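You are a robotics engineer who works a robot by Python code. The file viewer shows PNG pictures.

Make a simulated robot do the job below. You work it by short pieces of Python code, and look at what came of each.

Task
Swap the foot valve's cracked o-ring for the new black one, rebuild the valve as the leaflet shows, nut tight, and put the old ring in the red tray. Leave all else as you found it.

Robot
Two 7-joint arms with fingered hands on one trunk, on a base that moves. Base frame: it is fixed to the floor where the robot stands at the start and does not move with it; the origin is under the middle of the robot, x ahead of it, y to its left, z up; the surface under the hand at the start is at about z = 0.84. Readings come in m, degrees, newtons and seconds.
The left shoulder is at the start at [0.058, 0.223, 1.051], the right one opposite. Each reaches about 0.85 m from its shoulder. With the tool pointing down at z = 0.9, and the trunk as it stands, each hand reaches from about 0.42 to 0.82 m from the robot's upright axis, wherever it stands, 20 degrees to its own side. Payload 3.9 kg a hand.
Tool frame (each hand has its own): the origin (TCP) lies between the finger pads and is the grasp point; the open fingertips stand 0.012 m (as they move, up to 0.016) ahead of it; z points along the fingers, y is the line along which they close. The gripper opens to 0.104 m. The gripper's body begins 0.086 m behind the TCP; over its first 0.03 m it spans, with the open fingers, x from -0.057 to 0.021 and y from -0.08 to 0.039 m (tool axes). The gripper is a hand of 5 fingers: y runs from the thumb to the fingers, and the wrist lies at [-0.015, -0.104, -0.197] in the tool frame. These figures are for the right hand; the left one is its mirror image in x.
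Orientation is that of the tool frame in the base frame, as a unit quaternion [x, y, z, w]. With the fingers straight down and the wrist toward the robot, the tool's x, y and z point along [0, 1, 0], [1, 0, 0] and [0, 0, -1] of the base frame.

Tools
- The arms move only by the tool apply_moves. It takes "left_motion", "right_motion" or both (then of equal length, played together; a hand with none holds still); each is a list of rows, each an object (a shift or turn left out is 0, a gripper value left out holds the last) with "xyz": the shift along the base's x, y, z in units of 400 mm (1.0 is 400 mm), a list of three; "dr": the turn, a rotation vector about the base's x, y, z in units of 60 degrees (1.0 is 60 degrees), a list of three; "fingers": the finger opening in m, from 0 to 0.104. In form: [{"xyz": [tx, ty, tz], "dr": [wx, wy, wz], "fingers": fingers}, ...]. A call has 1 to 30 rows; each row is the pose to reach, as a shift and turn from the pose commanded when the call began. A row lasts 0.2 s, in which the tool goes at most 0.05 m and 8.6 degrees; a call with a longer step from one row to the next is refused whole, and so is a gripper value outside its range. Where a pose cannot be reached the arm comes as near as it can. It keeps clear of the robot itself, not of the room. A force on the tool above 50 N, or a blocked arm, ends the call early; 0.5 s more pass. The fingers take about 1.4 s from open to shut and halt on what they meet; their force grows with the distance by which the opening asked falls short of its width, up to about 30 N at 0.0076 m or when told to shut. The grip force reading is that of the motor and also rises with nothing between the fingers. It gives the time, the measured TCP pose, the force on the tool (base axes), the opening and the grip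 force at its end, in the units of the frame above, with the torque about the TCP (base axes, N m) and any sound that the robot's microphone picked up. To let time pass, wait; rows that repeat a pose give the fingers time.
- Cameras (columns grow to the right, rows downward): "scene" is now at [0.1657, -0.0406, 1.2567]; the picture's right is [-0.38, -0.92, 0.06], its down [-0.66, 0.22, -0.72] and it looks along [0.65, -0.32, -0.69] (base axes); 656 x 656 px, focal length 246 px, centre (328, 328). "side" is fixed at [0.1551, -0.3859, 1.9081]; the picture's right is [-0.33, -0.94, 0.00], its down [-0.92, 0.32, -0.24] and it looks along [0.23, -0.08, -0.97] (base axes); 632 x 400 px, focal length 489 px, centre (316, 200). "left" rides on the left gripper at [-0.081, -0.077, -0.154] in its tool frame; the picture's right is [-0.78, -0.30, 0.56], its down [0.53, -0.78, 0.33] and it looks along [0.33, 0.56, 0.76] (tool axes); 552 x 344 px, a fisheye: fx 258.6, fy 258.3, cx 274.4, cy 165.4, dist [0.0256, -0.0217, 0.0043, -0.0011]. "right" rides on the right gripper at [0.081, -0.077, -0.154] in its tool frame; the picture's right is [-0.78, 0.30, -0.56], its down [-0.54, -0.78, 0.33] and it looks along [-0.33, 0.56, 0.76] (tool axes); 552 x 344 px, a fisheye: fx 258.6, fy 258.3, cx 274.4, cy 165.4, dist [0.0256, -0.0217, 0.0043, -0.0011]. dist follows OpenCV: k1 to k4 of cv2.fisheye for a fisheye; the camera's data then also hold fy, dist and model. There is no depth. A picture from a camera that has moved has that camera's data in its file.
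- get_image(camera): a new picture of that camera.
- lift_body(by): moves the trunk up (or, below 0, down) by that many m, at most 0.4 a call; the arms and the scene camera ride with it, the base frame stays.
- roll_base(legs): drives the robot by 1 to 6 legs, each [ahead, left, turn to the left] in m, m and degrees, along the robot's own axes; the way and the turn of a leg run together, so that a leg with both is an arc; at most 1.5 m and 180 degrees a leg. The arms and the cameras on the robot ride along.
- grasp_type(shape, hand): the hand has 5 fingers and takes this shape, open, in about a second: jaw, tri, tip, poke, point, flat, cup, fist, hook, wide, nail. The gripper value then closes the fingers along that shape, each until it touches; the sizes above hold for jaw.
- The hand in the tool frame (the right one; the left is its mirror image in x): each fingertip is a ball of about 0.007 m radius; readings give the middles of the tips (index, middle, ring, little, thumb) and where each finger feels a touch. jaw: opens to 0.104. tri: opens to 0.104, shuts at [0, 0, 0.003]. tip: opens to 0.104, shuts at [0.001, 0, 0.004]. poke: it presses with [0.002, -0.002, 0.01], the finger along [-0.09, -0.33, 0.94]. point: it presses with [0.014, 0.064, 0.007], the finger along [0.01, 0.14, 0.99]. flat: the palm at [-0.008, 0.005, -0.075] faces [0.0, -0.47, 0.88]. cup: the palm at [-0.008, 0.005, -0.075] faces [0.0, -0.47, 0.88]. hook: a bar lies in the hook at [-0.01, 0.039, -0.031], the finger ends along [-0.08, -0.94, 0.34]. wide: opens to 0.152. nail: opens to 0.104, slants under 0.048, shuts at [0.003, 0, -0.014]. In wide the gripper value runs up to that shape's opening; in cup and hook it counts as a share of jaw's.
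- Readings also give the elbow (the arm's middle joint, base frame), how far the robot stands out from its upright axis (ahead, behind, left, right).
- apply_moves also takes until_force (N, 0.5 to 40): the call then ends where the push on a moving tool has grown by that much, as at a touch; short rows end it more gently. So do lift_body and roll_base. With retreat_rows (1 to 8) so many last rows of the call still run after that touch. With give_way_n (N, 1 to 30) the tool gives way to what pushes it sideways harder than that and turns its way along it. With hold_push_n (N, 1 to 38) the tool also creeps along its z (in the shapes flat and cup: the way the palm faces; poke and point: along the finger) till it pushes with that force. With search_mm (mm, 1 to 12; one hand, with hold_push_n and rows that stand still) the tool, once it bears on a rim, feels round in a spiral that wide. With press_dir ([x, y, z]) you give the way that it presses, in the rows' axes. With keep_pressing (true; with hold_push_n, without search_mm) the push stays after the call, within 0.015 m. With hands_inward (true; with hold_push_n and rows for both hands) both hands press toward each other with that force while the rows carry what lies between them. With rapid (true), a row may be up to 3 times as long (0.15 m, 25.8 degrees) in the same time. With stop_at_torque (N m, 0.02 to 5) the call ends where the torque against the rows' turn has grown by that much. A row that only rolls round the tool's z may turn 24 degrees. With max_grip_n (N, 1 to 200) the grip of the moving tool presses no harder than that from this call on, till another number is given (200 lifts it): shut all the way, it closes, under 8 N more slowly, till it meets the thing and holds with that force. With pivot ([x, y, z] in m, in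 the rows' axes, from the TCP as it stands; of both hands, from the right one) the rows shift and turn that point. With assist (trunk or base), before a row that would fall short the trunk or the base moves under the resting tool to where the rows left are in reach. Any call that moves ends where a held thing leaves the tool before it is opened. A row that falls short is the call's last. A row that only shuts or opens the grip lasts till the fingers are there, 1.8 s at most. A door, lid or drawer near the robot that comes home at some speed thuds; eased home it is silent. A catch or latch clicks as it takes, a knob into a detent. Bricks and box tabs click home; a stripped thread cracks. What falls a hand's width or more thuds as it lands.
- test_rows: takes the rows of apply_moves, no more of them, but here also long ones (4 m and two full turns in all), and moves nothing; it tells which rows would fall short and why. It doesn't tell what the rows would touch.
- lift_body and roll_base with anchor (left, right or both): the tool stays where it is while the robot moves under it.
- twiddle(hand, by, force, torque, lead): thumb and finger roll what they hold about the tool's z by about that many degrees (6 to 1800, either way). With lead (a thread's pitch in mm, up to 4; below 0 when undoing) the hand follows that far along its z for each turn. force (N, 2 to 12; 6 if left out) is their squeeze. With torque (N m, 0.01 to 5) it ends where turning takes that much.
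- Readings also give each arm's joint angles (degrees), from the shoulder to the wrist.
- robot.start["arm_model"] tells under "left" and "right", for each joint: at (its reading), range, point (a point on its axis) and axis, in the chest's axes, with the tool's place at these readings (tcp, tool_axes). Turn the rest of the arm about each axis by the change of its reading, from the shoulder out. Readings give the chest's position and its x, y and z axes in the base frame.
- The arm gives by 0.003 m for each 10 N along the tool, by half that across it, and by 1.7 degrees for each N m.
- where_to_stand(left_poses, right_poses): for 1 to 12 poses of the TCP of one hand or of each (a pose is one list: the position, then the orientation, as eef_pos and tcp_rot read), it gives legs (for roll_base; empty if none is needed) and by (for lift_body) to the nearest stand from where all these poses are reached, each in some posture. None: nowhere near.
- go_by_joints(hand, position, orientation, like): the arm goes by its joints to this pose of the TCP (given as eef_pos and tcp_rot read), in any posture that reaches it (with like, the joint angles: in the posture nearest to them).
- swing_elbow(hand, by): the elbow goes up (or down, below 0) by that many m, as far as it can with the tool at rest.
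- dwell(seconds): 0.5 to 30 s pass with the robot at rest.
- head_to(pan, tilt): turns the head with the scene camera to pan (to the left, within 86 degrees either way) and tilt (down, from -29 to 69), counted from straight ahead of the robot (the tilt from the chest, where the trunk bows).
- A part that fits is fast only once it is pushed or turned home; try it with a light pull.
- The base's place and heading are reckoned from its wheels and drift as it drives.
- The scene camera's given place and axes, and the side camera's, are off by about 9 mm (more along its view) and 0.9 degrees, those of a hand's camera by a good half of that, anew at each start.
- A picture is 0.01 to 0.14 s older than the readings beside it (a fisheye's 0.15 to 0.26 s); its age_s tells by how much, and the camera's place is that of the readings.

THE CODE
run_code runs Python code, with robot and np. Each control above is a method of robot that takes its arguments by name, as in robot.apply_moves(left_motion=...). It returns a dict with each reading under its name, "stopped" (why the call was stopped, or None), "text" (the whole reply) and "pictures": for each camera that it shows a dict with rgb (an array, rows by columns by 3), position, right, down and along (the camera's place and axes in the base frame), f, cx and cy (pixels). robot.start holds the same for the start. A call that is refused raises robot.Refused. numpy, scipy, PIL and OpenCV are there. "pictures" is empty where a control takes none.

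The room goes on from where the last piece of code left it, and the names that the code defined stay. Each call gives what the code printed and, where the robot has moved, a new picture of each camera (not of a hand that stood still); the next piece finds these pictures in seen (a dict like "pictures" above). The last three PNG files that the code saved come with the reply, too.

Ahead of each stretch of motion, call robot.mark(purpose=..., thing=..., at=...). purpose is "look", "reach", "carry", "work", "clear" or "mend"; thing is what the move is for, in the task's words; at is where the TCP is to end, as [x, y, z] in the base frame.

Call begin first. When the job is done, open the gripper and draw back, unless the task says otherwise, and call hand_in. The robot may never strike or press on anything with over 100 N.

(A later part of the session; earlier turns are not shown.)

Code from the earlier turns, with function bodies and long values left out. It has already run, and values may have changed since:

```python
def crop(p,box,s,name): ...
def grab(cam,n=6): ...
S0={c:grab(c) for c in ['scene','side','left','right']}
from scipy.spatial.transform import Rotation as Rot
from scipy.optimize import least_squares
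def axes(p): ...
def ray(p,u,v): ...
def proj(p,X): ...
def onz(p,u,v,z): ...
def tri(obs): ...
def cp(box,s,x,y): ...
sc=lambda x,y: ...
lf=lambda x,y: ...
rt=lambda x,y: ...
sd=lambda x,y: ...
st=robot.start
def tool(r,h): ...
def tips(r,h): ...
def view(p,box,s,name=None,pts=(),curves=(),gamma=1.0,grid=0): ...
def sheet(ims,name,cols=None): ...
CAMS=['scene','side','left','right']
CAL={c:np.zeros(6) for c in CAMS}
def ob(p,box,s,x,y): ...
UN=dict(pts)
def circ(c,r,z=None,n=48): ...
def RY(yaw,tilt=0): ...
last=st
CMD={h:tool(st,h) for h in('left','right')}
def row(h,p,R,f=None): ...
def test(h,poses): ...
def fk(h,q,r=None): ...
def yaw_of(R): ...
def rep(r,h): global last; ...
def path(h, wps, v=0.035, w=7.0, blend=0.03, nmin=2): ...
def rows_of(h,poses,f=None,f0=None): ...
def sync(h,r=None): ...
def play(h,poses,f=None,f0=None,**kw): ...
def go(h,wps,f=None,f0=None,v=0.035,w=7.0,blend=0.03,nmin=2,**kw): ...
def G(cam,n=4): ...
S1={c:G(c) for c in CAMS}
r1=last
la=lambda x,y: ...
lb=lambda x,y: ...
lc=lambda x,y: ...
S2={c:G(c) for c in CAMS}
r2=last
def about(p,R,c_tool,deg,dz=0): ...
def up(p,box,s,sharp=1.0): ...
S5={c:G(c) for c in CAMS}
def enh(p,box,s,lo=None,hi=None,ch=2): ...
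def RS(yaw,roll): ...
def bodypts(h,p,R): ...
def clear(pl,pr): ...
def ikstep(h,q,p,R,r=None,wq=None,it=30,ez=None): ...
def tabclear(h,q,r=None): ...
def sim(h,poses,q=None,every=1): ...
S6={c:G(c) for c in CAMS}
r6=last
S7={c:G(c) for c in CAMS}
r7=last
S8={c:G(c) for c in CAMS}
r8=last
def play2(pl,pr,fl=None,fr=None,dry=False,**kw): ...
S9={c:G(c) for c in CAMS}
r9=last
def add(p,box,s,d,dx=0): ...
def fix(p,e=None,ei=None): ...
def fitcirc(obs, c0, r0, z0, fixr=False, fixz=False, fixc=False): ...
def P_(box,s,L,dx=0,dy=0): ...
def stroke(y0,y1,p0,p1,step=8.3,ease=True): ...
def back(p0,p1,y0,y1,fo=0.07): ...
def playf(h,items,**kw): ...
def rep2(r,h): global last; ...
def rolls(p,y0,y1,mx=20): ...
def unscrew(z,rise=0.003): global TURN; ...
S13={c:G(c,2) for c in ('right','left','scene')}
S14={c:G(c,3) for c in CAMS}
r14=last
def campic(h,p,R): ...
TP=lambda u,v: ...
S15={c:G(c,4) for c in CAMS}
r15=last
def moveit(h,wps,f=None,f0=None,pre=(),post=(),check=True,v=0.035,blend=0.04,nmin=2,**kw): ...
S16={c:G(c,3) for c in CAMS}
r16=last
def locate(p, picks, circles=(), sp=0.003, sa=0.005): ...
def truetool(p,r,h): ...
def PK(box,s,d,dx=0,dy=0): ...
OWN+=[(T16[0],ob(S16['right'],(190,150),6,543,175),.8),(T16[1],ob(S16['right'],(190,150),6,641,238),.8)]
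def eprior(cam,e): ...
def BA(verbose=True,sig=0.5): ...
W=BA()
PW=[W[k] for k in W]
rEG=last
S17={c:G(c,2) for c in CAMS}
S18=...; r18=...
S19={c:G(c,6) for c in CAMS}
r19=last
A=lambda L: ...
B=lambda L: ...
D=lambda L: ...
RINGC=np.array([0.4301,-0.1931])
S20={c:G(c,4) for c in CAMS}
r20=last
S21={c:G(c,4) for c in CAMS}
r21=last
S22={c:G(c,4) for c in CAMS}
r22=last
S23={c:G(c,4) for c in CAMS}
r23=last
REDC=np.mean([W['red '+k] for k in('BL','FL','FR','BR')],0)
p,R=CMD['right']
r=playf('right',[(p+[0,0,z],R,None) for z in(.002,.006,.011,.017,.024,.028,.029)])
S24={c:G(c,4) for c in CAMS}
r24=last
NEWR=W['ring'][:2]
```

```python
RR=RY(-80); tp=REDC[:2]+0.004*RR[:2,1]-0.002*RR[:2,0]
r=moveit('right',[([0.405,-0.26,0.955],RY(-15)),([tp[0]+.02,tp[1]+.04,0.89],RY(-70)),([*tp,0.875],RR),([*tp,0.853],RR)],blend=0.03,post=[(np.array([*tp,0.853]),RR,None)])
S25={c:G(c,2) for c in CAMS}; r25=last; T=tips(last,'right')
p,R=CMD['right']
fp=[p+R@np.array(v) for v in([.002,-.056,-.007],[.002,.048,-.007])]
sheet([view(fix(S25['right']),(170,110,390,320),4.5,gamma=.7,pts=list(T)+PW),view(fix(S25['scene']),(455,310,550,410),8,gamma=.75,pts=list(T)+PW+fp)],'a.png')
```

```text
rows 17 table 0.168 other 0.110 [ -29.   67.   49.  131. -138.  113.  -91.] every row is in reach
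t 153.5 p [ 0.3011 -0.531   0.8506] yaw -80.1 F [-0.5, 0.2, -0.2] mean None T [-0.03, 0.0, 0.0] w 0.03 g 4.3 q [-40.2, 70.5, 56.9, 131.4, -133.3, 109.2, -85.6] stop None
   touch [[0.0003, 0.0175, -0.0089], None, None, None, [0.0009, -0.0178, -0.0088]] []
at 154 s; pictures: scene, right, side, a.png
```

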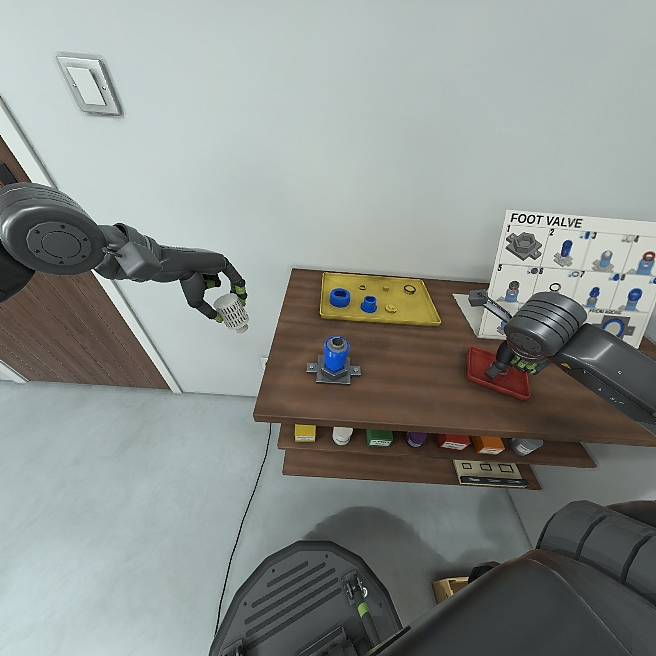

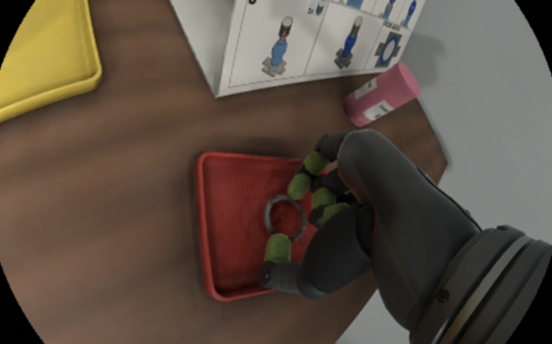

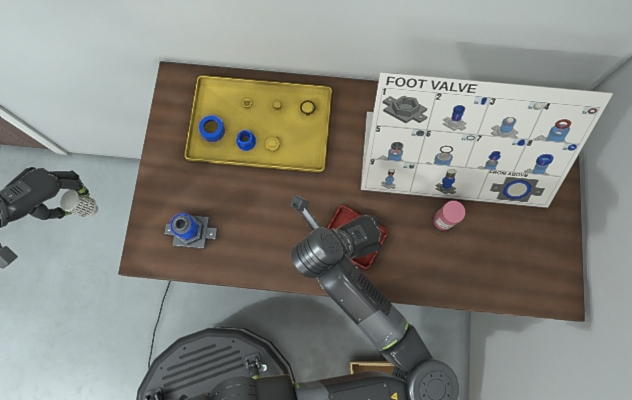

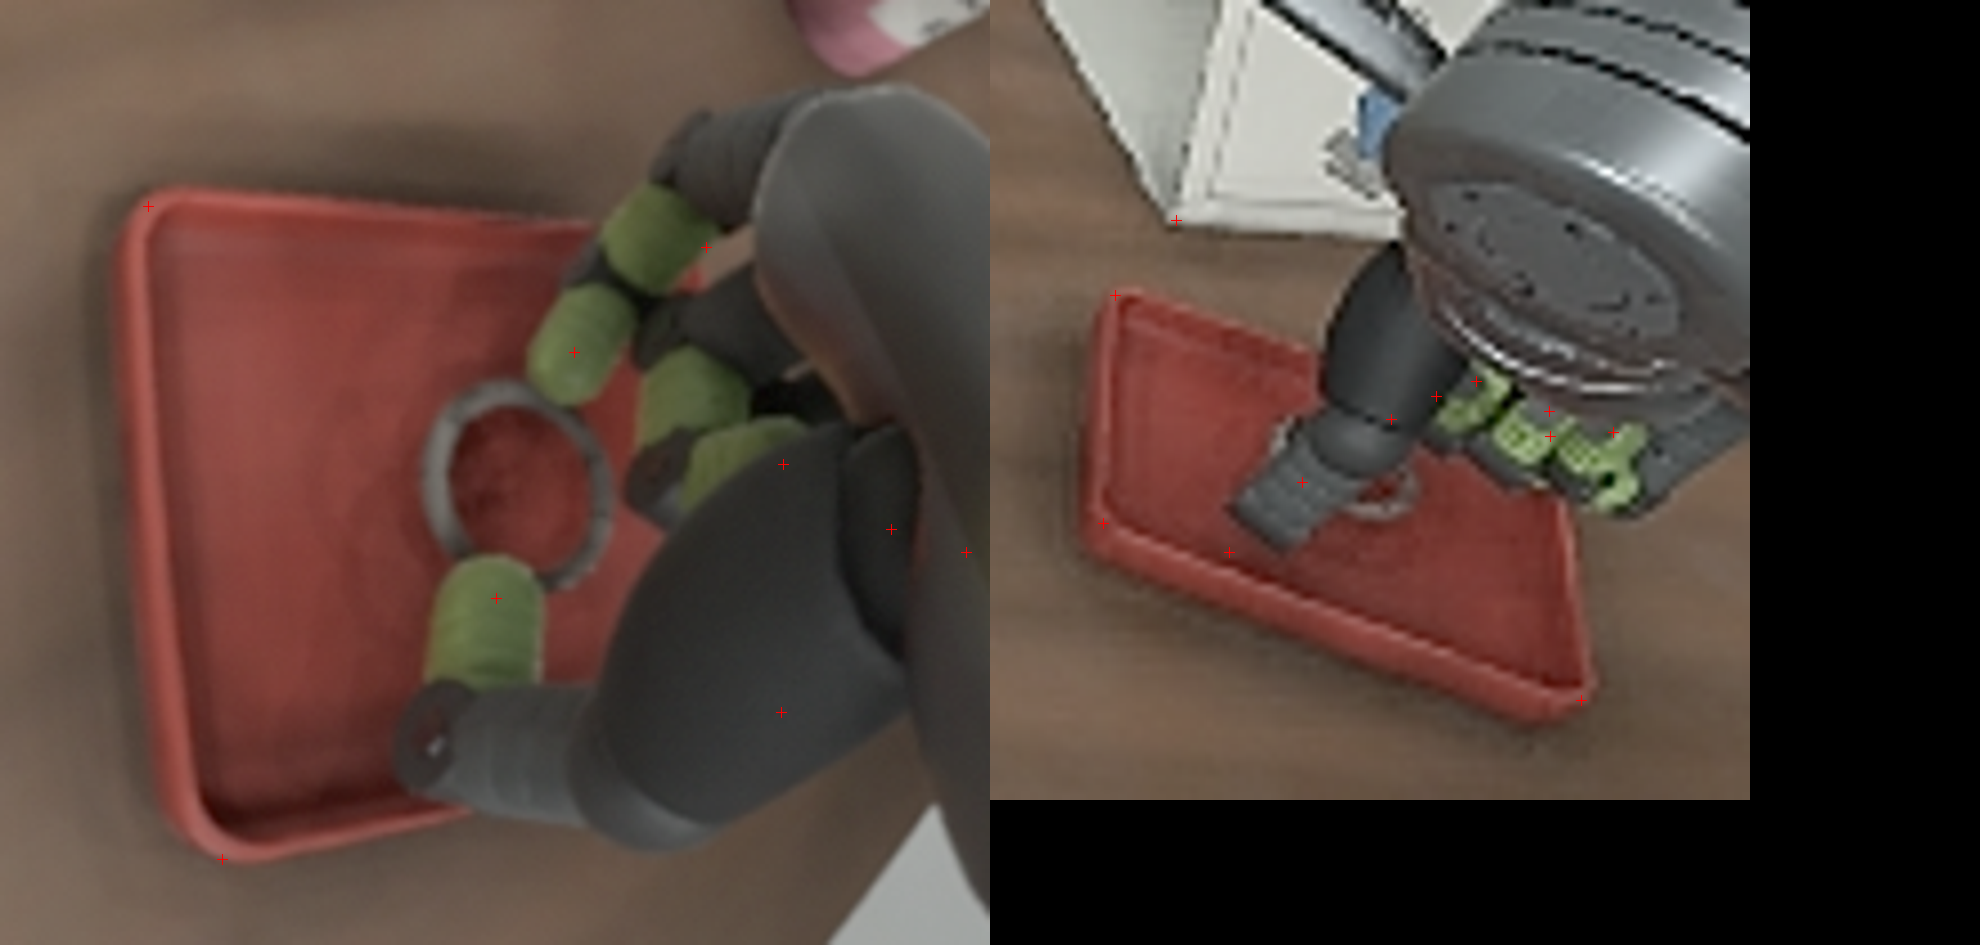

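```python
p,R=CMD['right']
r=playf('right',[(p-[0,0,z],R,None) for z in np.arange(.003,.0211,.003)],until_force=2.2)
p,R=CMD['right']
robot.mark(purpose='clear',thing='cracked o-ring',at=(p+[0,0,.03]).tolist())
r=playf('right',[(p+[0,0,.001],R,None),(p+[0,0,.001],R,0.040),(p+[0,0,.006],R,0.040),(p+[0,0,.018],R,0.040),(p+[0,0,.032],R,0.040)])
S26={c:G(c,2) for c in CAMS}
view(fix(S26['right']),(170,110,390,320),4.5,'a.png',gamma=.7)
```

```text
t 155.4 p [ 0.3008 -0.5301  0.8377] yaw -80.1 F [0.6, 0.9, 2.1] mean None T [-0.07, -0.02, 0.02] w 0.03 g 4.8 q [-41.1, 70.1, 54.6, 131.3, -135.1, 107.0, -84.4] stop stopped in row 7 (right hand): the force on the tool changed by as much as was asked; the commanded pose now lies on the row's line, as far along as the tool got
   touch [[0.0001, 0.0175, -0.0095], None, None, None, [-0.0005, -0.0176, -0.0091]] []
t 157.5 p [ 0.3016 -0.5316  0.871 ] yaw -80.1 F [0.4, -0.3, -0.1] mean None T [-0.02, -0.03, -0.03] w 0.0409 g 0.1 q [-38.5, 71.3, 59.2, 131.4, -131.3, 112.0, -87.1] stop None
   touch None []
at 158 s; pictures: scene, right, side, a.png
```

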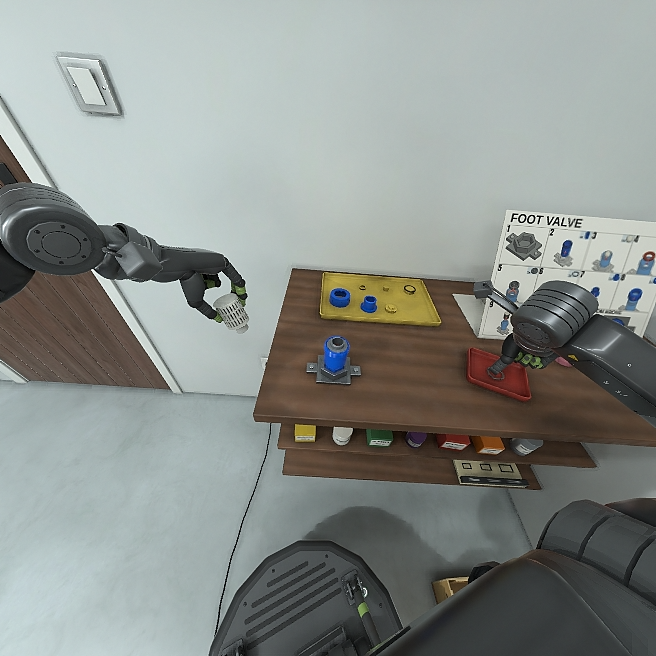

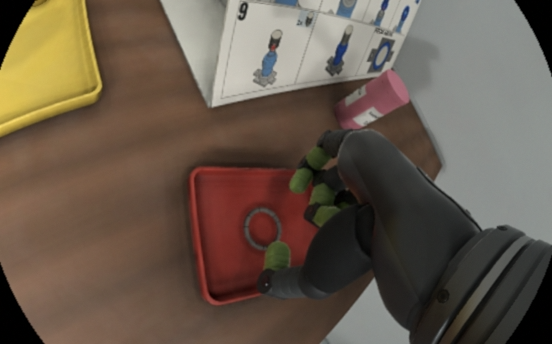

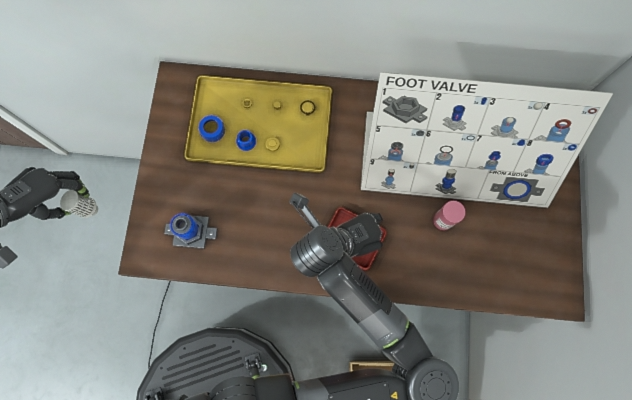

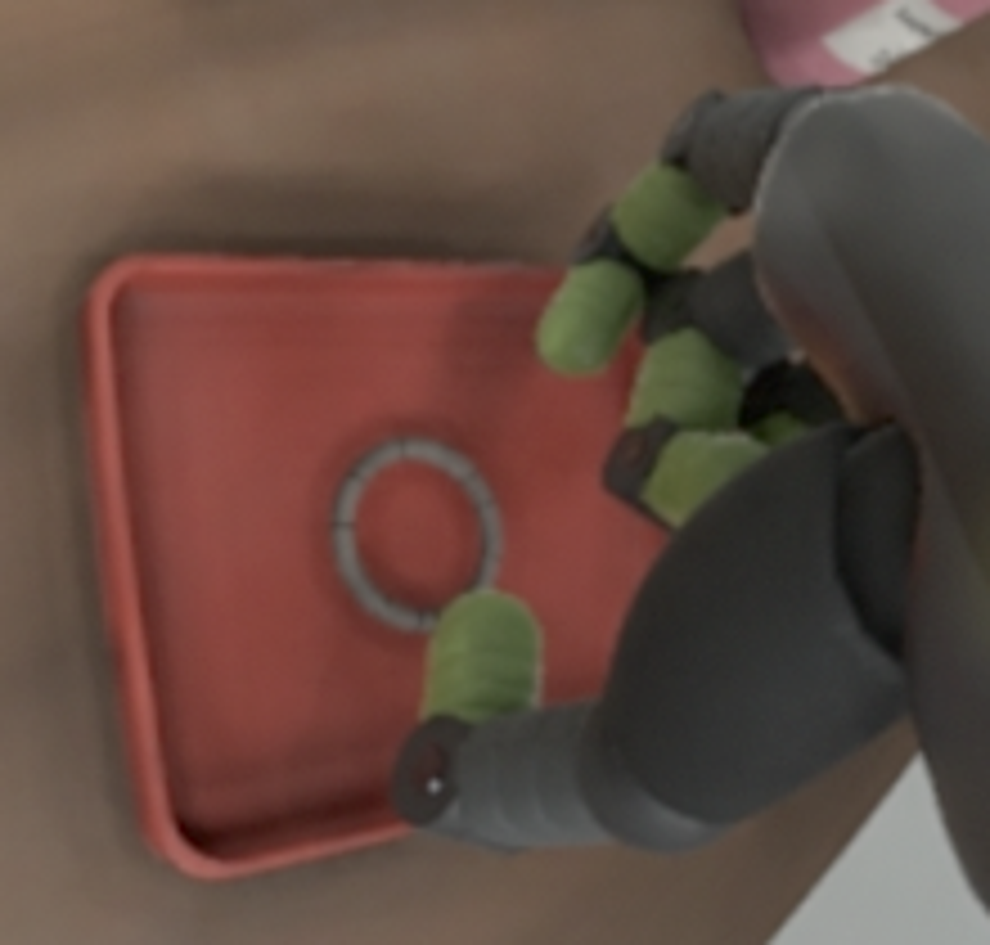

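```python
robot.mark(purpose='reach',thing='new black o-ring',at=[*NEWR.tolist(),0.846])
RN=RY(-60); tp=NEWR-0.0015*RN[:2,0]; q=np.array([*tp,0.868])
r=moveit('right',[([0.35,-0.465,0.895],RY(-70)),([0.48,-0.45,0.905],RY(-60)),([tp[0]-.01,tp[1]+.006,0.897],RN),(q,RN)],blend=0.035,post=[(q,RN,None)]*2)
S27={c:G(c,4) for c in CAMS}; r27=last; T=tips(last,'right')
CN=[circ(NEWR,.0157,.8554)]
view(fix(S27['right']),(215,160,325,270),9,'a.png',gamma=.7,pts=list(T)+PW,curves=CN)
view(fix(S27['right']),(60,60,400,344),3.5,'b.png',gamma=.7,pts=list(T)+PW,curves=CN)
```

```text
rows 17 table 0.196 other 0.256 [ -60.  128.   54.   67. -108.   67. -100.] every row is in reach
t 161.6 p [ 0.6196 -0.5329  0.865 ] yaw -60.2 F [0.1, 0.0, -0.3] mean [-0.18, -0.28, -0.24] T [-0.02, -0.01, 0.02] w 0.0409 g 0.1 q [-57.8, 128.6, 48.4, 67.5, -105.5, 65.0, -98.6] stop None
   touch None []
at 162 s; pictures: scene, right, side, a.png, b.png
```

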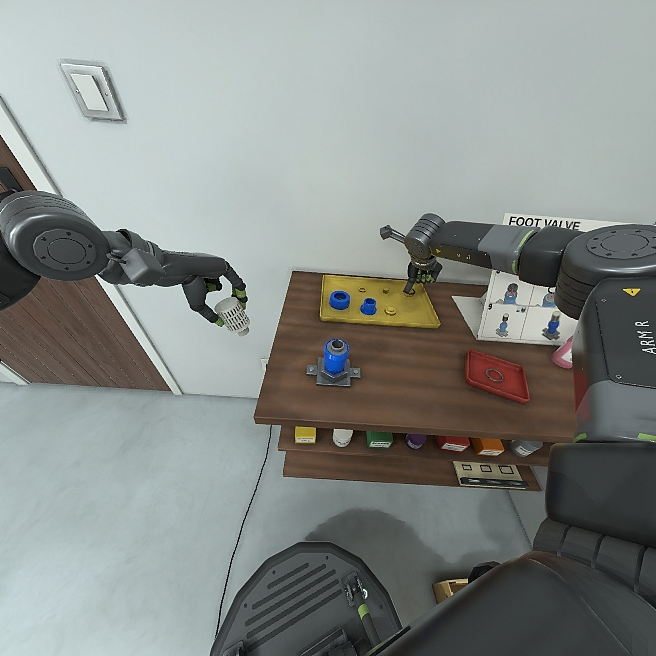

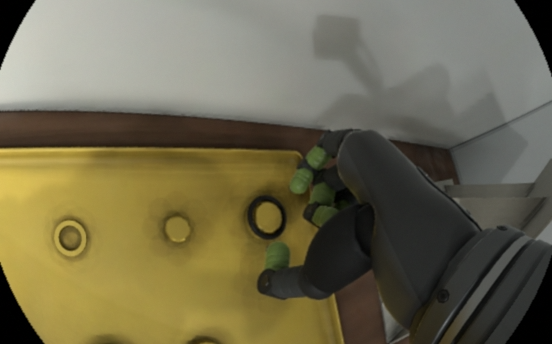

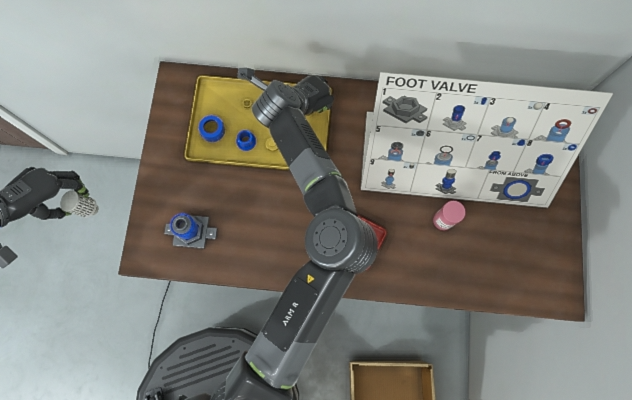

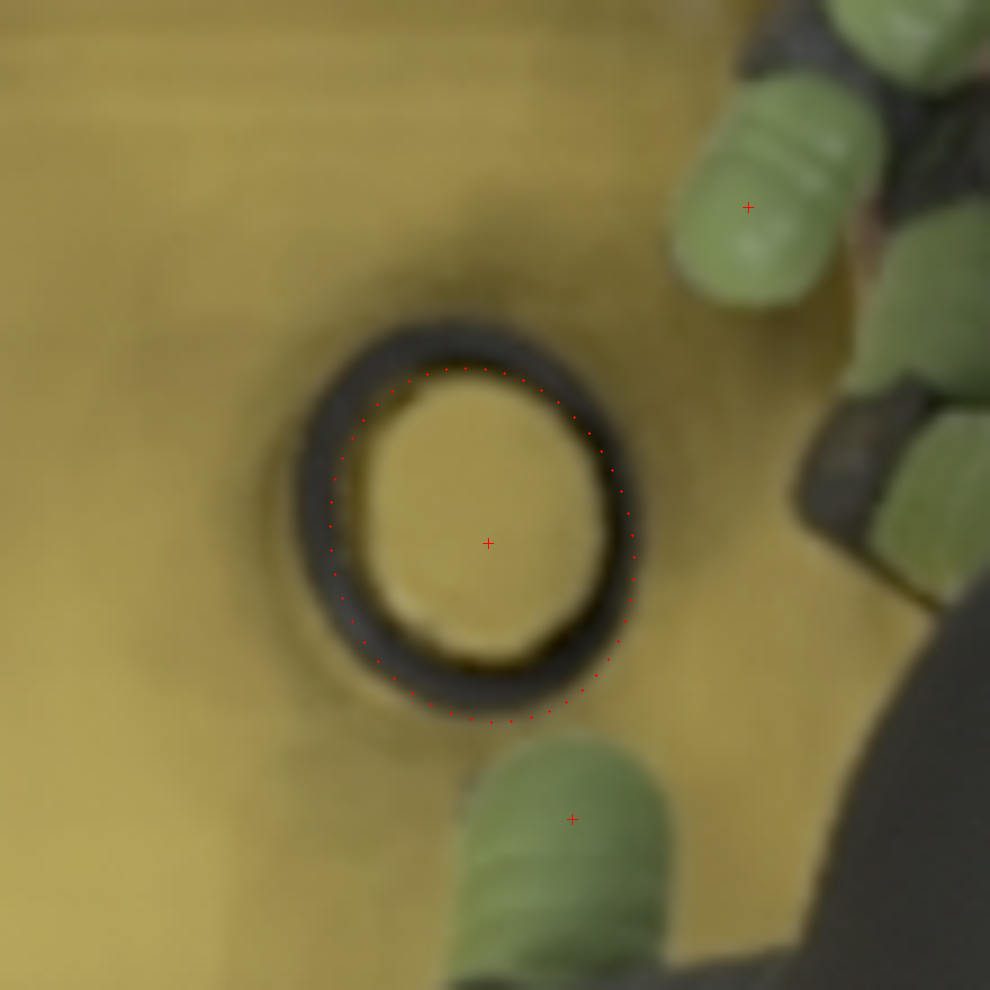

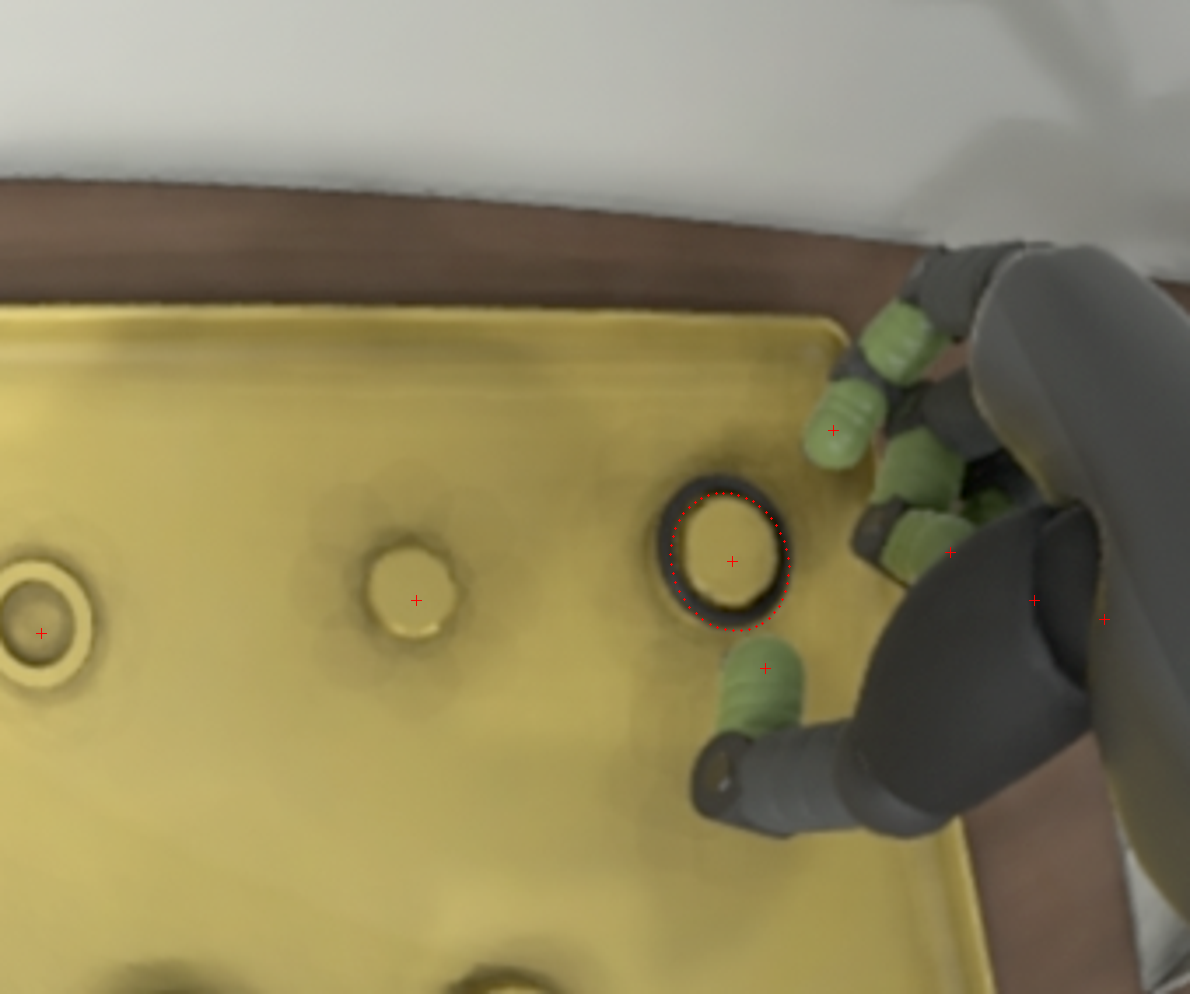

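```python
sheet([view(fix(S27['right']),(45,210,100,265),9,gamma=.7),view(fix(S27['right']),(150,200,205,255),9,gamma=.7),enh(S27['right'],(235,185,300,255),9,30,99,ch=0)],'a.png')
best=[]
for nm,S in [('S5',S5),('S7',S7),('S8',S8),('S1',S1),('S2',S2)]:
    u,v=proj(fix(S['left']),W['ring']); best.append(view(S['left'],(int(u)-18,max(0,int(v)-14),int(u)+18,max(0,int(v)-14)+32),14,gamma=.8))
u,v=proj(fix(S9['right']),W['ring']); best.append(view(S9['right'],(int(u)-18,int(v)-14,int(u)+18,int(v)+18),14,gamma=.8))
sheet(best,'b.png',3)
```

```text
at 162 s; pictures: a.png, b.png
```

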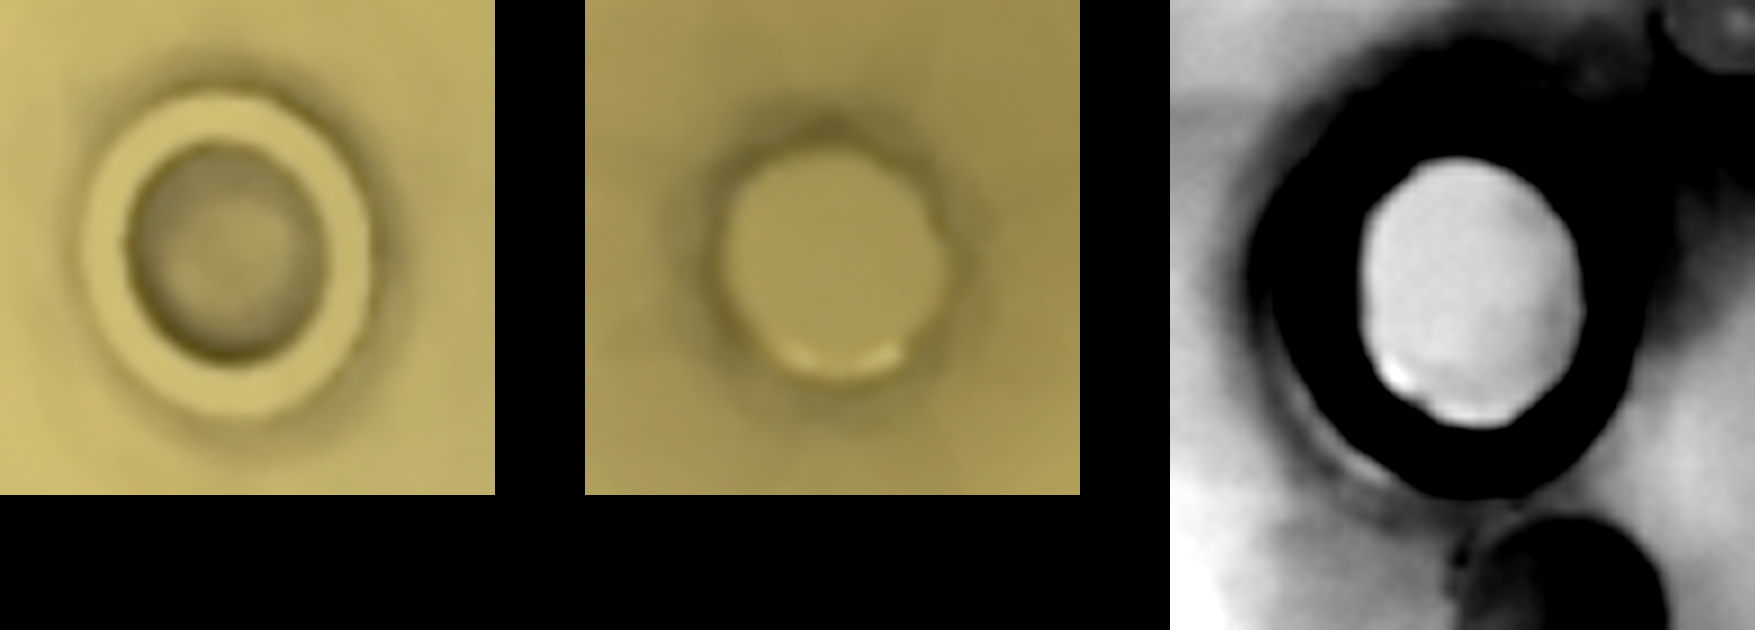

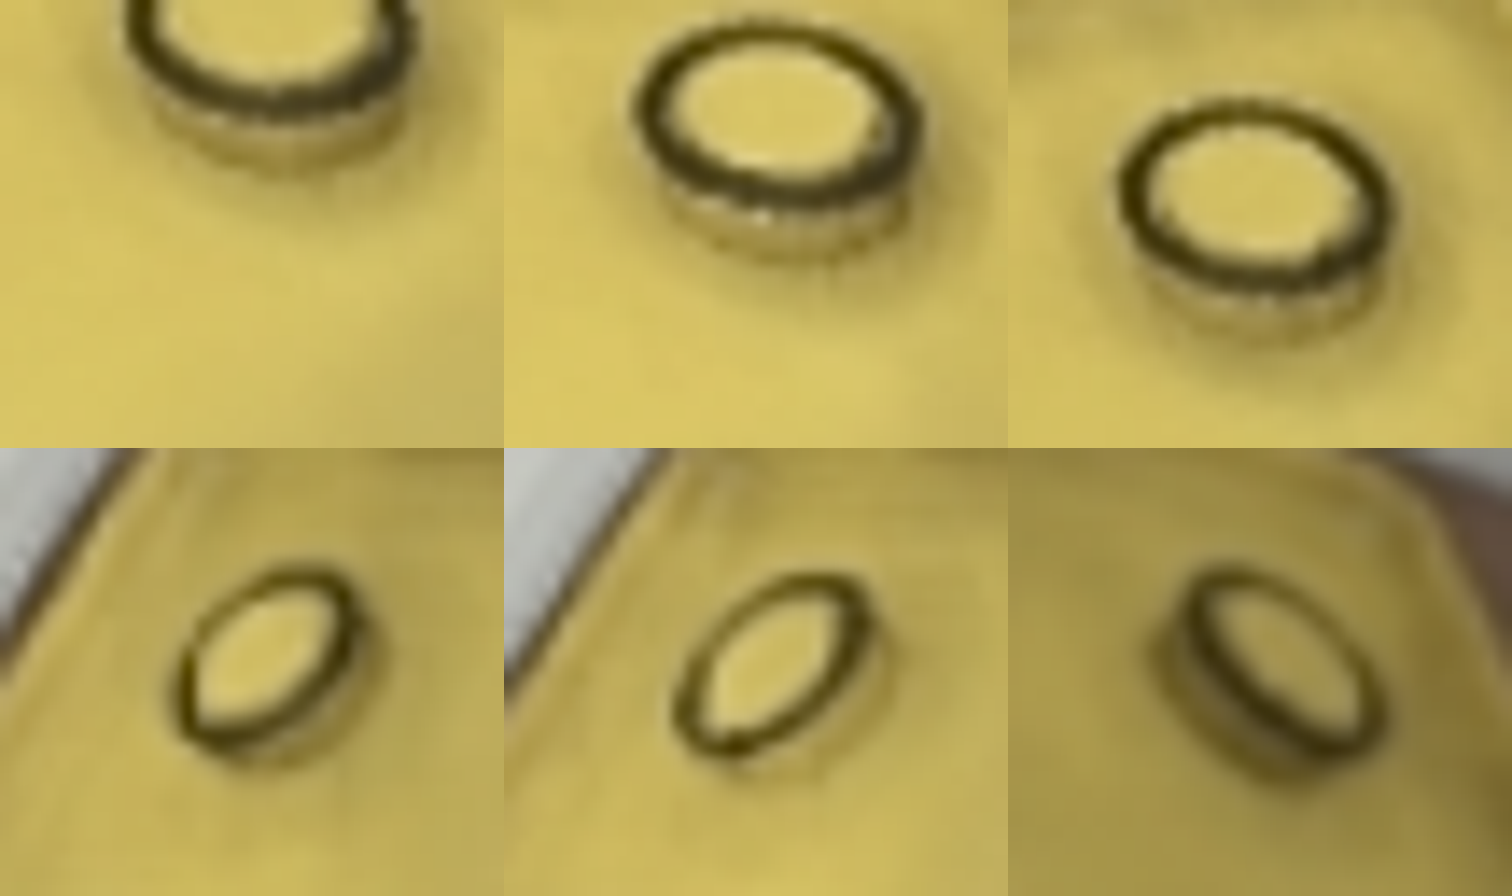

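```python
add(S27['right'],(45,210),9,{'cup':(228,253)}); add(S27['right'],(150,200),9,{'peg':(248,258)}); add(S27['right'],(215,160),9,{'ring':(472,517)})
# drop the picture that was taken while the hand was still settling
for k in UN: UN[k]=[o for o in UN[k] if o[0] is not S16['right']]
OWN=[o for o in OWN if o[1][0] is not S16['right']]
add(S20['right'],(180,150),6,{'bolt L':(116,303),'plate BL':(285,241),'plate FL':(20,490),'plate FR':(293,771),'bolt R':(461,679)})
add(S17['right'],(180,150),6,{'bolt L':(96,314),'plate BL':(258,236),'plate FL':(14,510),'plate FR':(306,765),'bolt R':(462,660)})
W=BA(False); PW=[W[k] for k in W]; print({c:(CAL[c][:3].round(4),np.degrees(CAL[c][3:]).round(2)) for c in('right','left')})
print({k:W[k] for k in('ring','cup','peg','bolt L','bolt R')})
t,R=truetool(S27['right'],r27,'right'); print('true',t,'read',r27['right_eef_pos'],'cmd',CMD['right'][0])
print('ring in tool',R.T@(W['ring']-t))
own=fix(S27['right'],None,np.zeros(6)); t0,R0_=tool(r27,'right')
cl=P_((215,160),9,[(320,490),(345,390),(400,350),(460,340),(535,368),(595,435),(625,520),(610,605),(555,672),(490,692),(415,668),(350,600)])
for z in(.853,.8555,.858):
    c=fitcirc([(own,cl)],NEWR,.0157,z,fixz=True); print(z,c,R0_.T@(np.array([*c[0],z])-t0))
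# the old ring as held, for scale
own24=fix(S24['right'],None,np.zeros(6)); t4,R4=tool(r24,'right')
c=fitcirc([(own24,P_((210,150),7,[(393,460),(415,385),(455,345),(500,332),(560,350),(620,400),(652,490),(640,570),(600,618),(420,560)]))],RINGC,.0157,t4[2]+.0098,fixz=True); print('old',c,R4.T@(np.array([*c[0],c[2]])-t4))
print('cam vs tool',R0_.T@(np.array(S27['right']['position'])-t0),R4.T@(np.array(S24['right']['position'])-t4))
```

```text
{'right': (array([-0.0023, -0.0049, -0.0044]), array([-0.05, -0.16, -0.24])), 'left': (array([ 0.0058,  0.0016, -0.0011]), array([-0.59,  0.37,  0.01]))}
{'ring': array([ 0.6231, -0.5315,  0.8548]), 'cup': array([ 0.6831, -0.4018,  0.8481]), 'peg': array([ 0.6533, -0.4669,  0.8539]), 'bolt L': array([ 0.451 , -0.1513,  0.8517]), 'bolt R': array([ 0.4116, -0.2359,  0.8519])}
true [ 0.619  -0.5327  0.8654] read [0.6196, -0.5329, 0.865] cmd [ 0.6205 -0.5316  0.868 ]
ring in tool [0.0041 0.0009 0.0106]
0.853 (array([ 0.6235, -0.5332]), np.float64(0.015822864521567084), 0.853, 0.2694537314676437) [0.0033 0.0022 0.012 ]
0.8555 (array([ 0.624 , -0.5315]), np.float64(0.015590447496569734), 0.8555, 0.2694537198568639) [0.0045 0.001  0.0095]
0.858 (array([ 0.6245, -0.5299]), np.float64(0.015358056890448682), 0.858, 0.2694537468046098) [ 0.0057 -0.0002  0.007 ]
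old (array([ 0.4307, -0.1941]), np.float64(0.016391309407304575), np.float64(0.9529000000000001), 0.2762542946488354) [ 0.     -0.0003 -0.0098]
cam vs tool [ 0.0822 -0.0776 -0.1547] [ 0.0824 -0.0757 -0.1556]
at 162 s; pictures: none, as the robot has not moved
```

```python
pairs=[(S0,st),(S1,r1),(S2,r2),(S6,r6),(S7,r7),(S8,r8),(S9,r9),(S14,r14),(S15,r15),(S16,r16),(S17,rEG),(S18,r18),(S19,r19),(S20,r20),(S21,r21),(S22,r22),(S23,r23),(S24,r24),(S25,r25),(S27,r27)]
CIT={}
for h in('right','left'):
    P=np.array([tool(r,h)[1].T@(np.array(S[h]['position'])-tool(r,h)[0]) for S,r in pairs]); Q=Rot.from_matrix([tool(r,h)[1].T@axes(S[h]) for S,r in pairs])
    CIT[h]=(np.median(P,0),Q.mean().as_matrix()); print(h,CIT[h][0],P.std(0),np.degrees((Q*Q.mean().inv()).as_rotvec().std(0)))
    if h=='right': print((P*1000).round(1).tolist())
def toolcam(p):
    h=p['cam']; q=dict(p); q['position']=CIT[h][0]; q['right'],q['down'],q['along']=CIT[h][1].T; return fix(q,None,np.zeros(6))
def pictool(p):
    h=p['cam']; R=axes(p)@CIT[h][1].T; return np.array(p['position'])-R@CIT[h][0],R
for S,r in pairs[-8:]: print(pictool(S['right'])[0],r['right_eef_pos'])
c=fitcirc([(fix(S26['right']),P_((170,110),4.5,[(343,530),(358,478),(408,448),(460,465),(490,520),(488,570),(420,622),(370,598)]))],REDC[:2],.0157,.8468,fixz=True); print('old in tray',c)
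sheet([view(S24['right'],(255,185,315,250),12,gamma=.8),view(S27['right'],(238,185,298,250),12,gamma=.8)],'a.png')
```

```text
right [ 0.0818 -0.0767 -0.1541] [0.0008 0.001  0.001 ] [0.0849 0.1146 0.0603]
[[82.9, -75.8, -153.2], [82.9, -76.0, -153.1], [81.8, -75.8, -155.8], [81.7, -76.7, -152.8], [81.7, -76.7, -152.8], [81.8, -76.8, -152.9], [82.8, -76.7, -154.1], [81.2, -75.7, -154.0], [80.8, -78.3, -154.2], [80.6, -77.0, -153.9], [81.3, -77.1, -153.4], [83.0, -75.7, -153.8], [81.9, -76.6, -154.7], [81.0, -77.0, -154.2], [80.9, -77.4, -153.5], [82.9, -74.6, -155.7], [82.9, -74.5, -155.7], [82.4, -75.7, -155.6], [81.9, -77.7, -154.5], [82.2, -77.6, -154.7]]
left [-0.0824 -0.079  -0.1548] [0.0014 0.0008 0.001 ] [0.0526 0.0909 0.0703]
[ 0.595  -0.3718  0.8671] [0.5951, -0.3721, 0.8668]
[ 0.4293 -0.1923  0.9504] [0.4294, -0.1914, 0.9501]
[ 0.4308 -0.1946  0.9233] [0.4314, -0.1939, 0.9239]
[ 0.4324 -0.1941  0.918 ] [0.4304, -0.1954, 0.9167]
[ 0.4321 -0.1939  0.9176] [0.4301, -0.1952, 0.9163]
[ 0.4319 -0.1939  0.9447] [0.431, -0.1942, 0.9431]
[ 0.3009 -0.5295  0.8507] [0.3011, -0.531, 0.8506]
[ 0.6192 -0.5321  0.8658] [0.6196, -0.5329, 0.865]
old in tray (array([ 0.2991, -0.5265]), np.float64(0.016112544298801264), 0.8468, 0.1837340065226493)
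at 162 s; pictures: a.png
```

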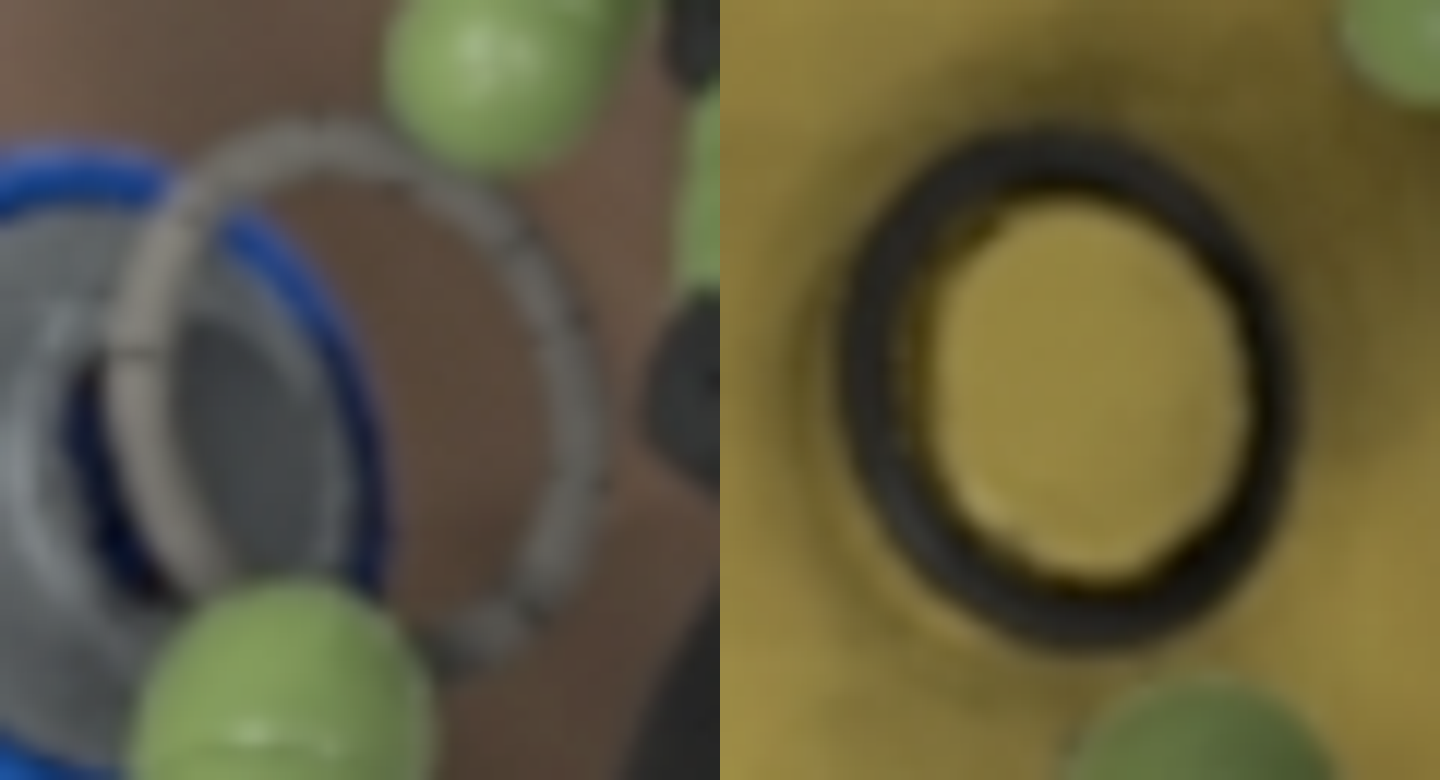

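```python
def fitring(cam,uv,c0,z,R=.016,rho=.00175,freez=False):
    # outer outline of a level torus: each sight line passes the centre line at rho
    rays=[ray(cam,*q) for q in uv]
    def res(x):
        Rr,zz=(R,x[2]) if freez else (x[2],z); Q=circ(x[:2],Rr,zz,1440); o=[]
        for p0,d in rays:
            v=Q-p0; dist=np.linalg.norm(v-np.outer(v@d,d),axis=1).min()
            hit=p0+d*(zz-p0[2])/d[2]; s=1 if np.linalg.norm(hit[:2]-x[:2])>Rr else -1
            o.append(s*dist-rho)
        return np.array(o)*1000
    s=least_squares(res,[c0[0],c0[1],z if freez else R],x_scale=.001,diff_step=None,jac='3-point'); return s.x,round(float(np.sqrt(np.mean(s.fun**2))),2)
oldo=P_((255,185),12,[(103,360),(125,250),(190,165),(260,125),(330,115),(400,135),(530,220),(585,320),(606,440),(590,550),(540,640),(470,682),(125,480),(175,580)])
newo=P_((238,185),12,[(836,340),(860,240),(920,165),(1000,128),(1060,122),(1160,160),(1250,260),(1300,400),(1280,530),(1200,625),(1090,657),(980,620),(890,530),(850,440)],720)
TC=toolcam(S27['right'])
for z in(-.0098,-.012): print('old',z,fitring(TC,oldo,[0.0005,0.0005],z))
for z in(.008,.0106,.013): print('new',z,fitring(TC,newo,[.004,0.001],z))
# fingertips as this camera model sees them
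for nm,X,uv in [('index',[.0019,.022,-.0143],cp((255,185),12,505,58)),('thumb',[.0023,-.0232,-.0151],cp((255,185),12,283,730))]: print(nm,proj(TC,X),uv)
```

```text
old -0.0098 (array([ 0.0006, -0.0017,  0.0163]), 0.24)
old -0.012 (array([ 0.0019, -0.0028,  0.016 ]), 0.24)
new 0.008 (array([0.0057, 0.0005, 0.0155]), 0.23)
new 0.0106 (array([0.0044, 0.0017, 0.0158]), 0.24)
new 0.013 (array([0.0032, 0.0028, 0.0161]), 0.24)
index [296.2498 188.6835] (296.5833333333333, 189.33333333333334)
thumb [278.7175 243.7489] (278.0833333333333, 245.33333333333334)
at 162 s; pictures: none, as the robot has not moved
```

```python
p,R=CMD['right']; q=p+R@np.array([.0032,.0036,.0222])
r=moveit('right',[(q+[0,0,.011],R),(q,R)],v=0.008,blend=0.005,post=[(q,R,None)]*2,check=False,until_force=3)
S28={c:G(c,4) for c in CAMS}; r28=last
print(pictool(S28['right'])[0]-pictool(S27['right'])[0], r['right_fingertips'])
OLD=[circ([.0006,-.0017],.0163+.00175,-.0098)]
view(toolcam(S28['right']),(245,165,325,270),10,'a.png',gamma=.7,curves=OLD)
view(fix(S28['right']),(60,120,400,344),3.5,'b.png',gamma=.7,pts=PW)
```

```text
t 163.2 p [ 0.6257 -0.5348  0.8469] yaw -60.2 F [0.7, -0.9, -0.4] mean [-0.16, -0.13, -0.46] T [0.01, 0.02, -0.01] w 0.0409 g 0.0 q [-60.2, 130.5, 46.3, 65.0, -104.2, 61.6, -97.7] stop None
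   touch None []
[ 0.006  -0.0015 -0.0203] [[0.0022, 0.0278, -0.014], [-0.0088, -0.0039, -0.0475], [-0.0245, -0.0079, -0.0554], [-0.0368, -0.0076, -0.0626], [0.0012, -0.028, -0.015]]
at 163 s; pictures: scene, right, side, a.png, b.png
```

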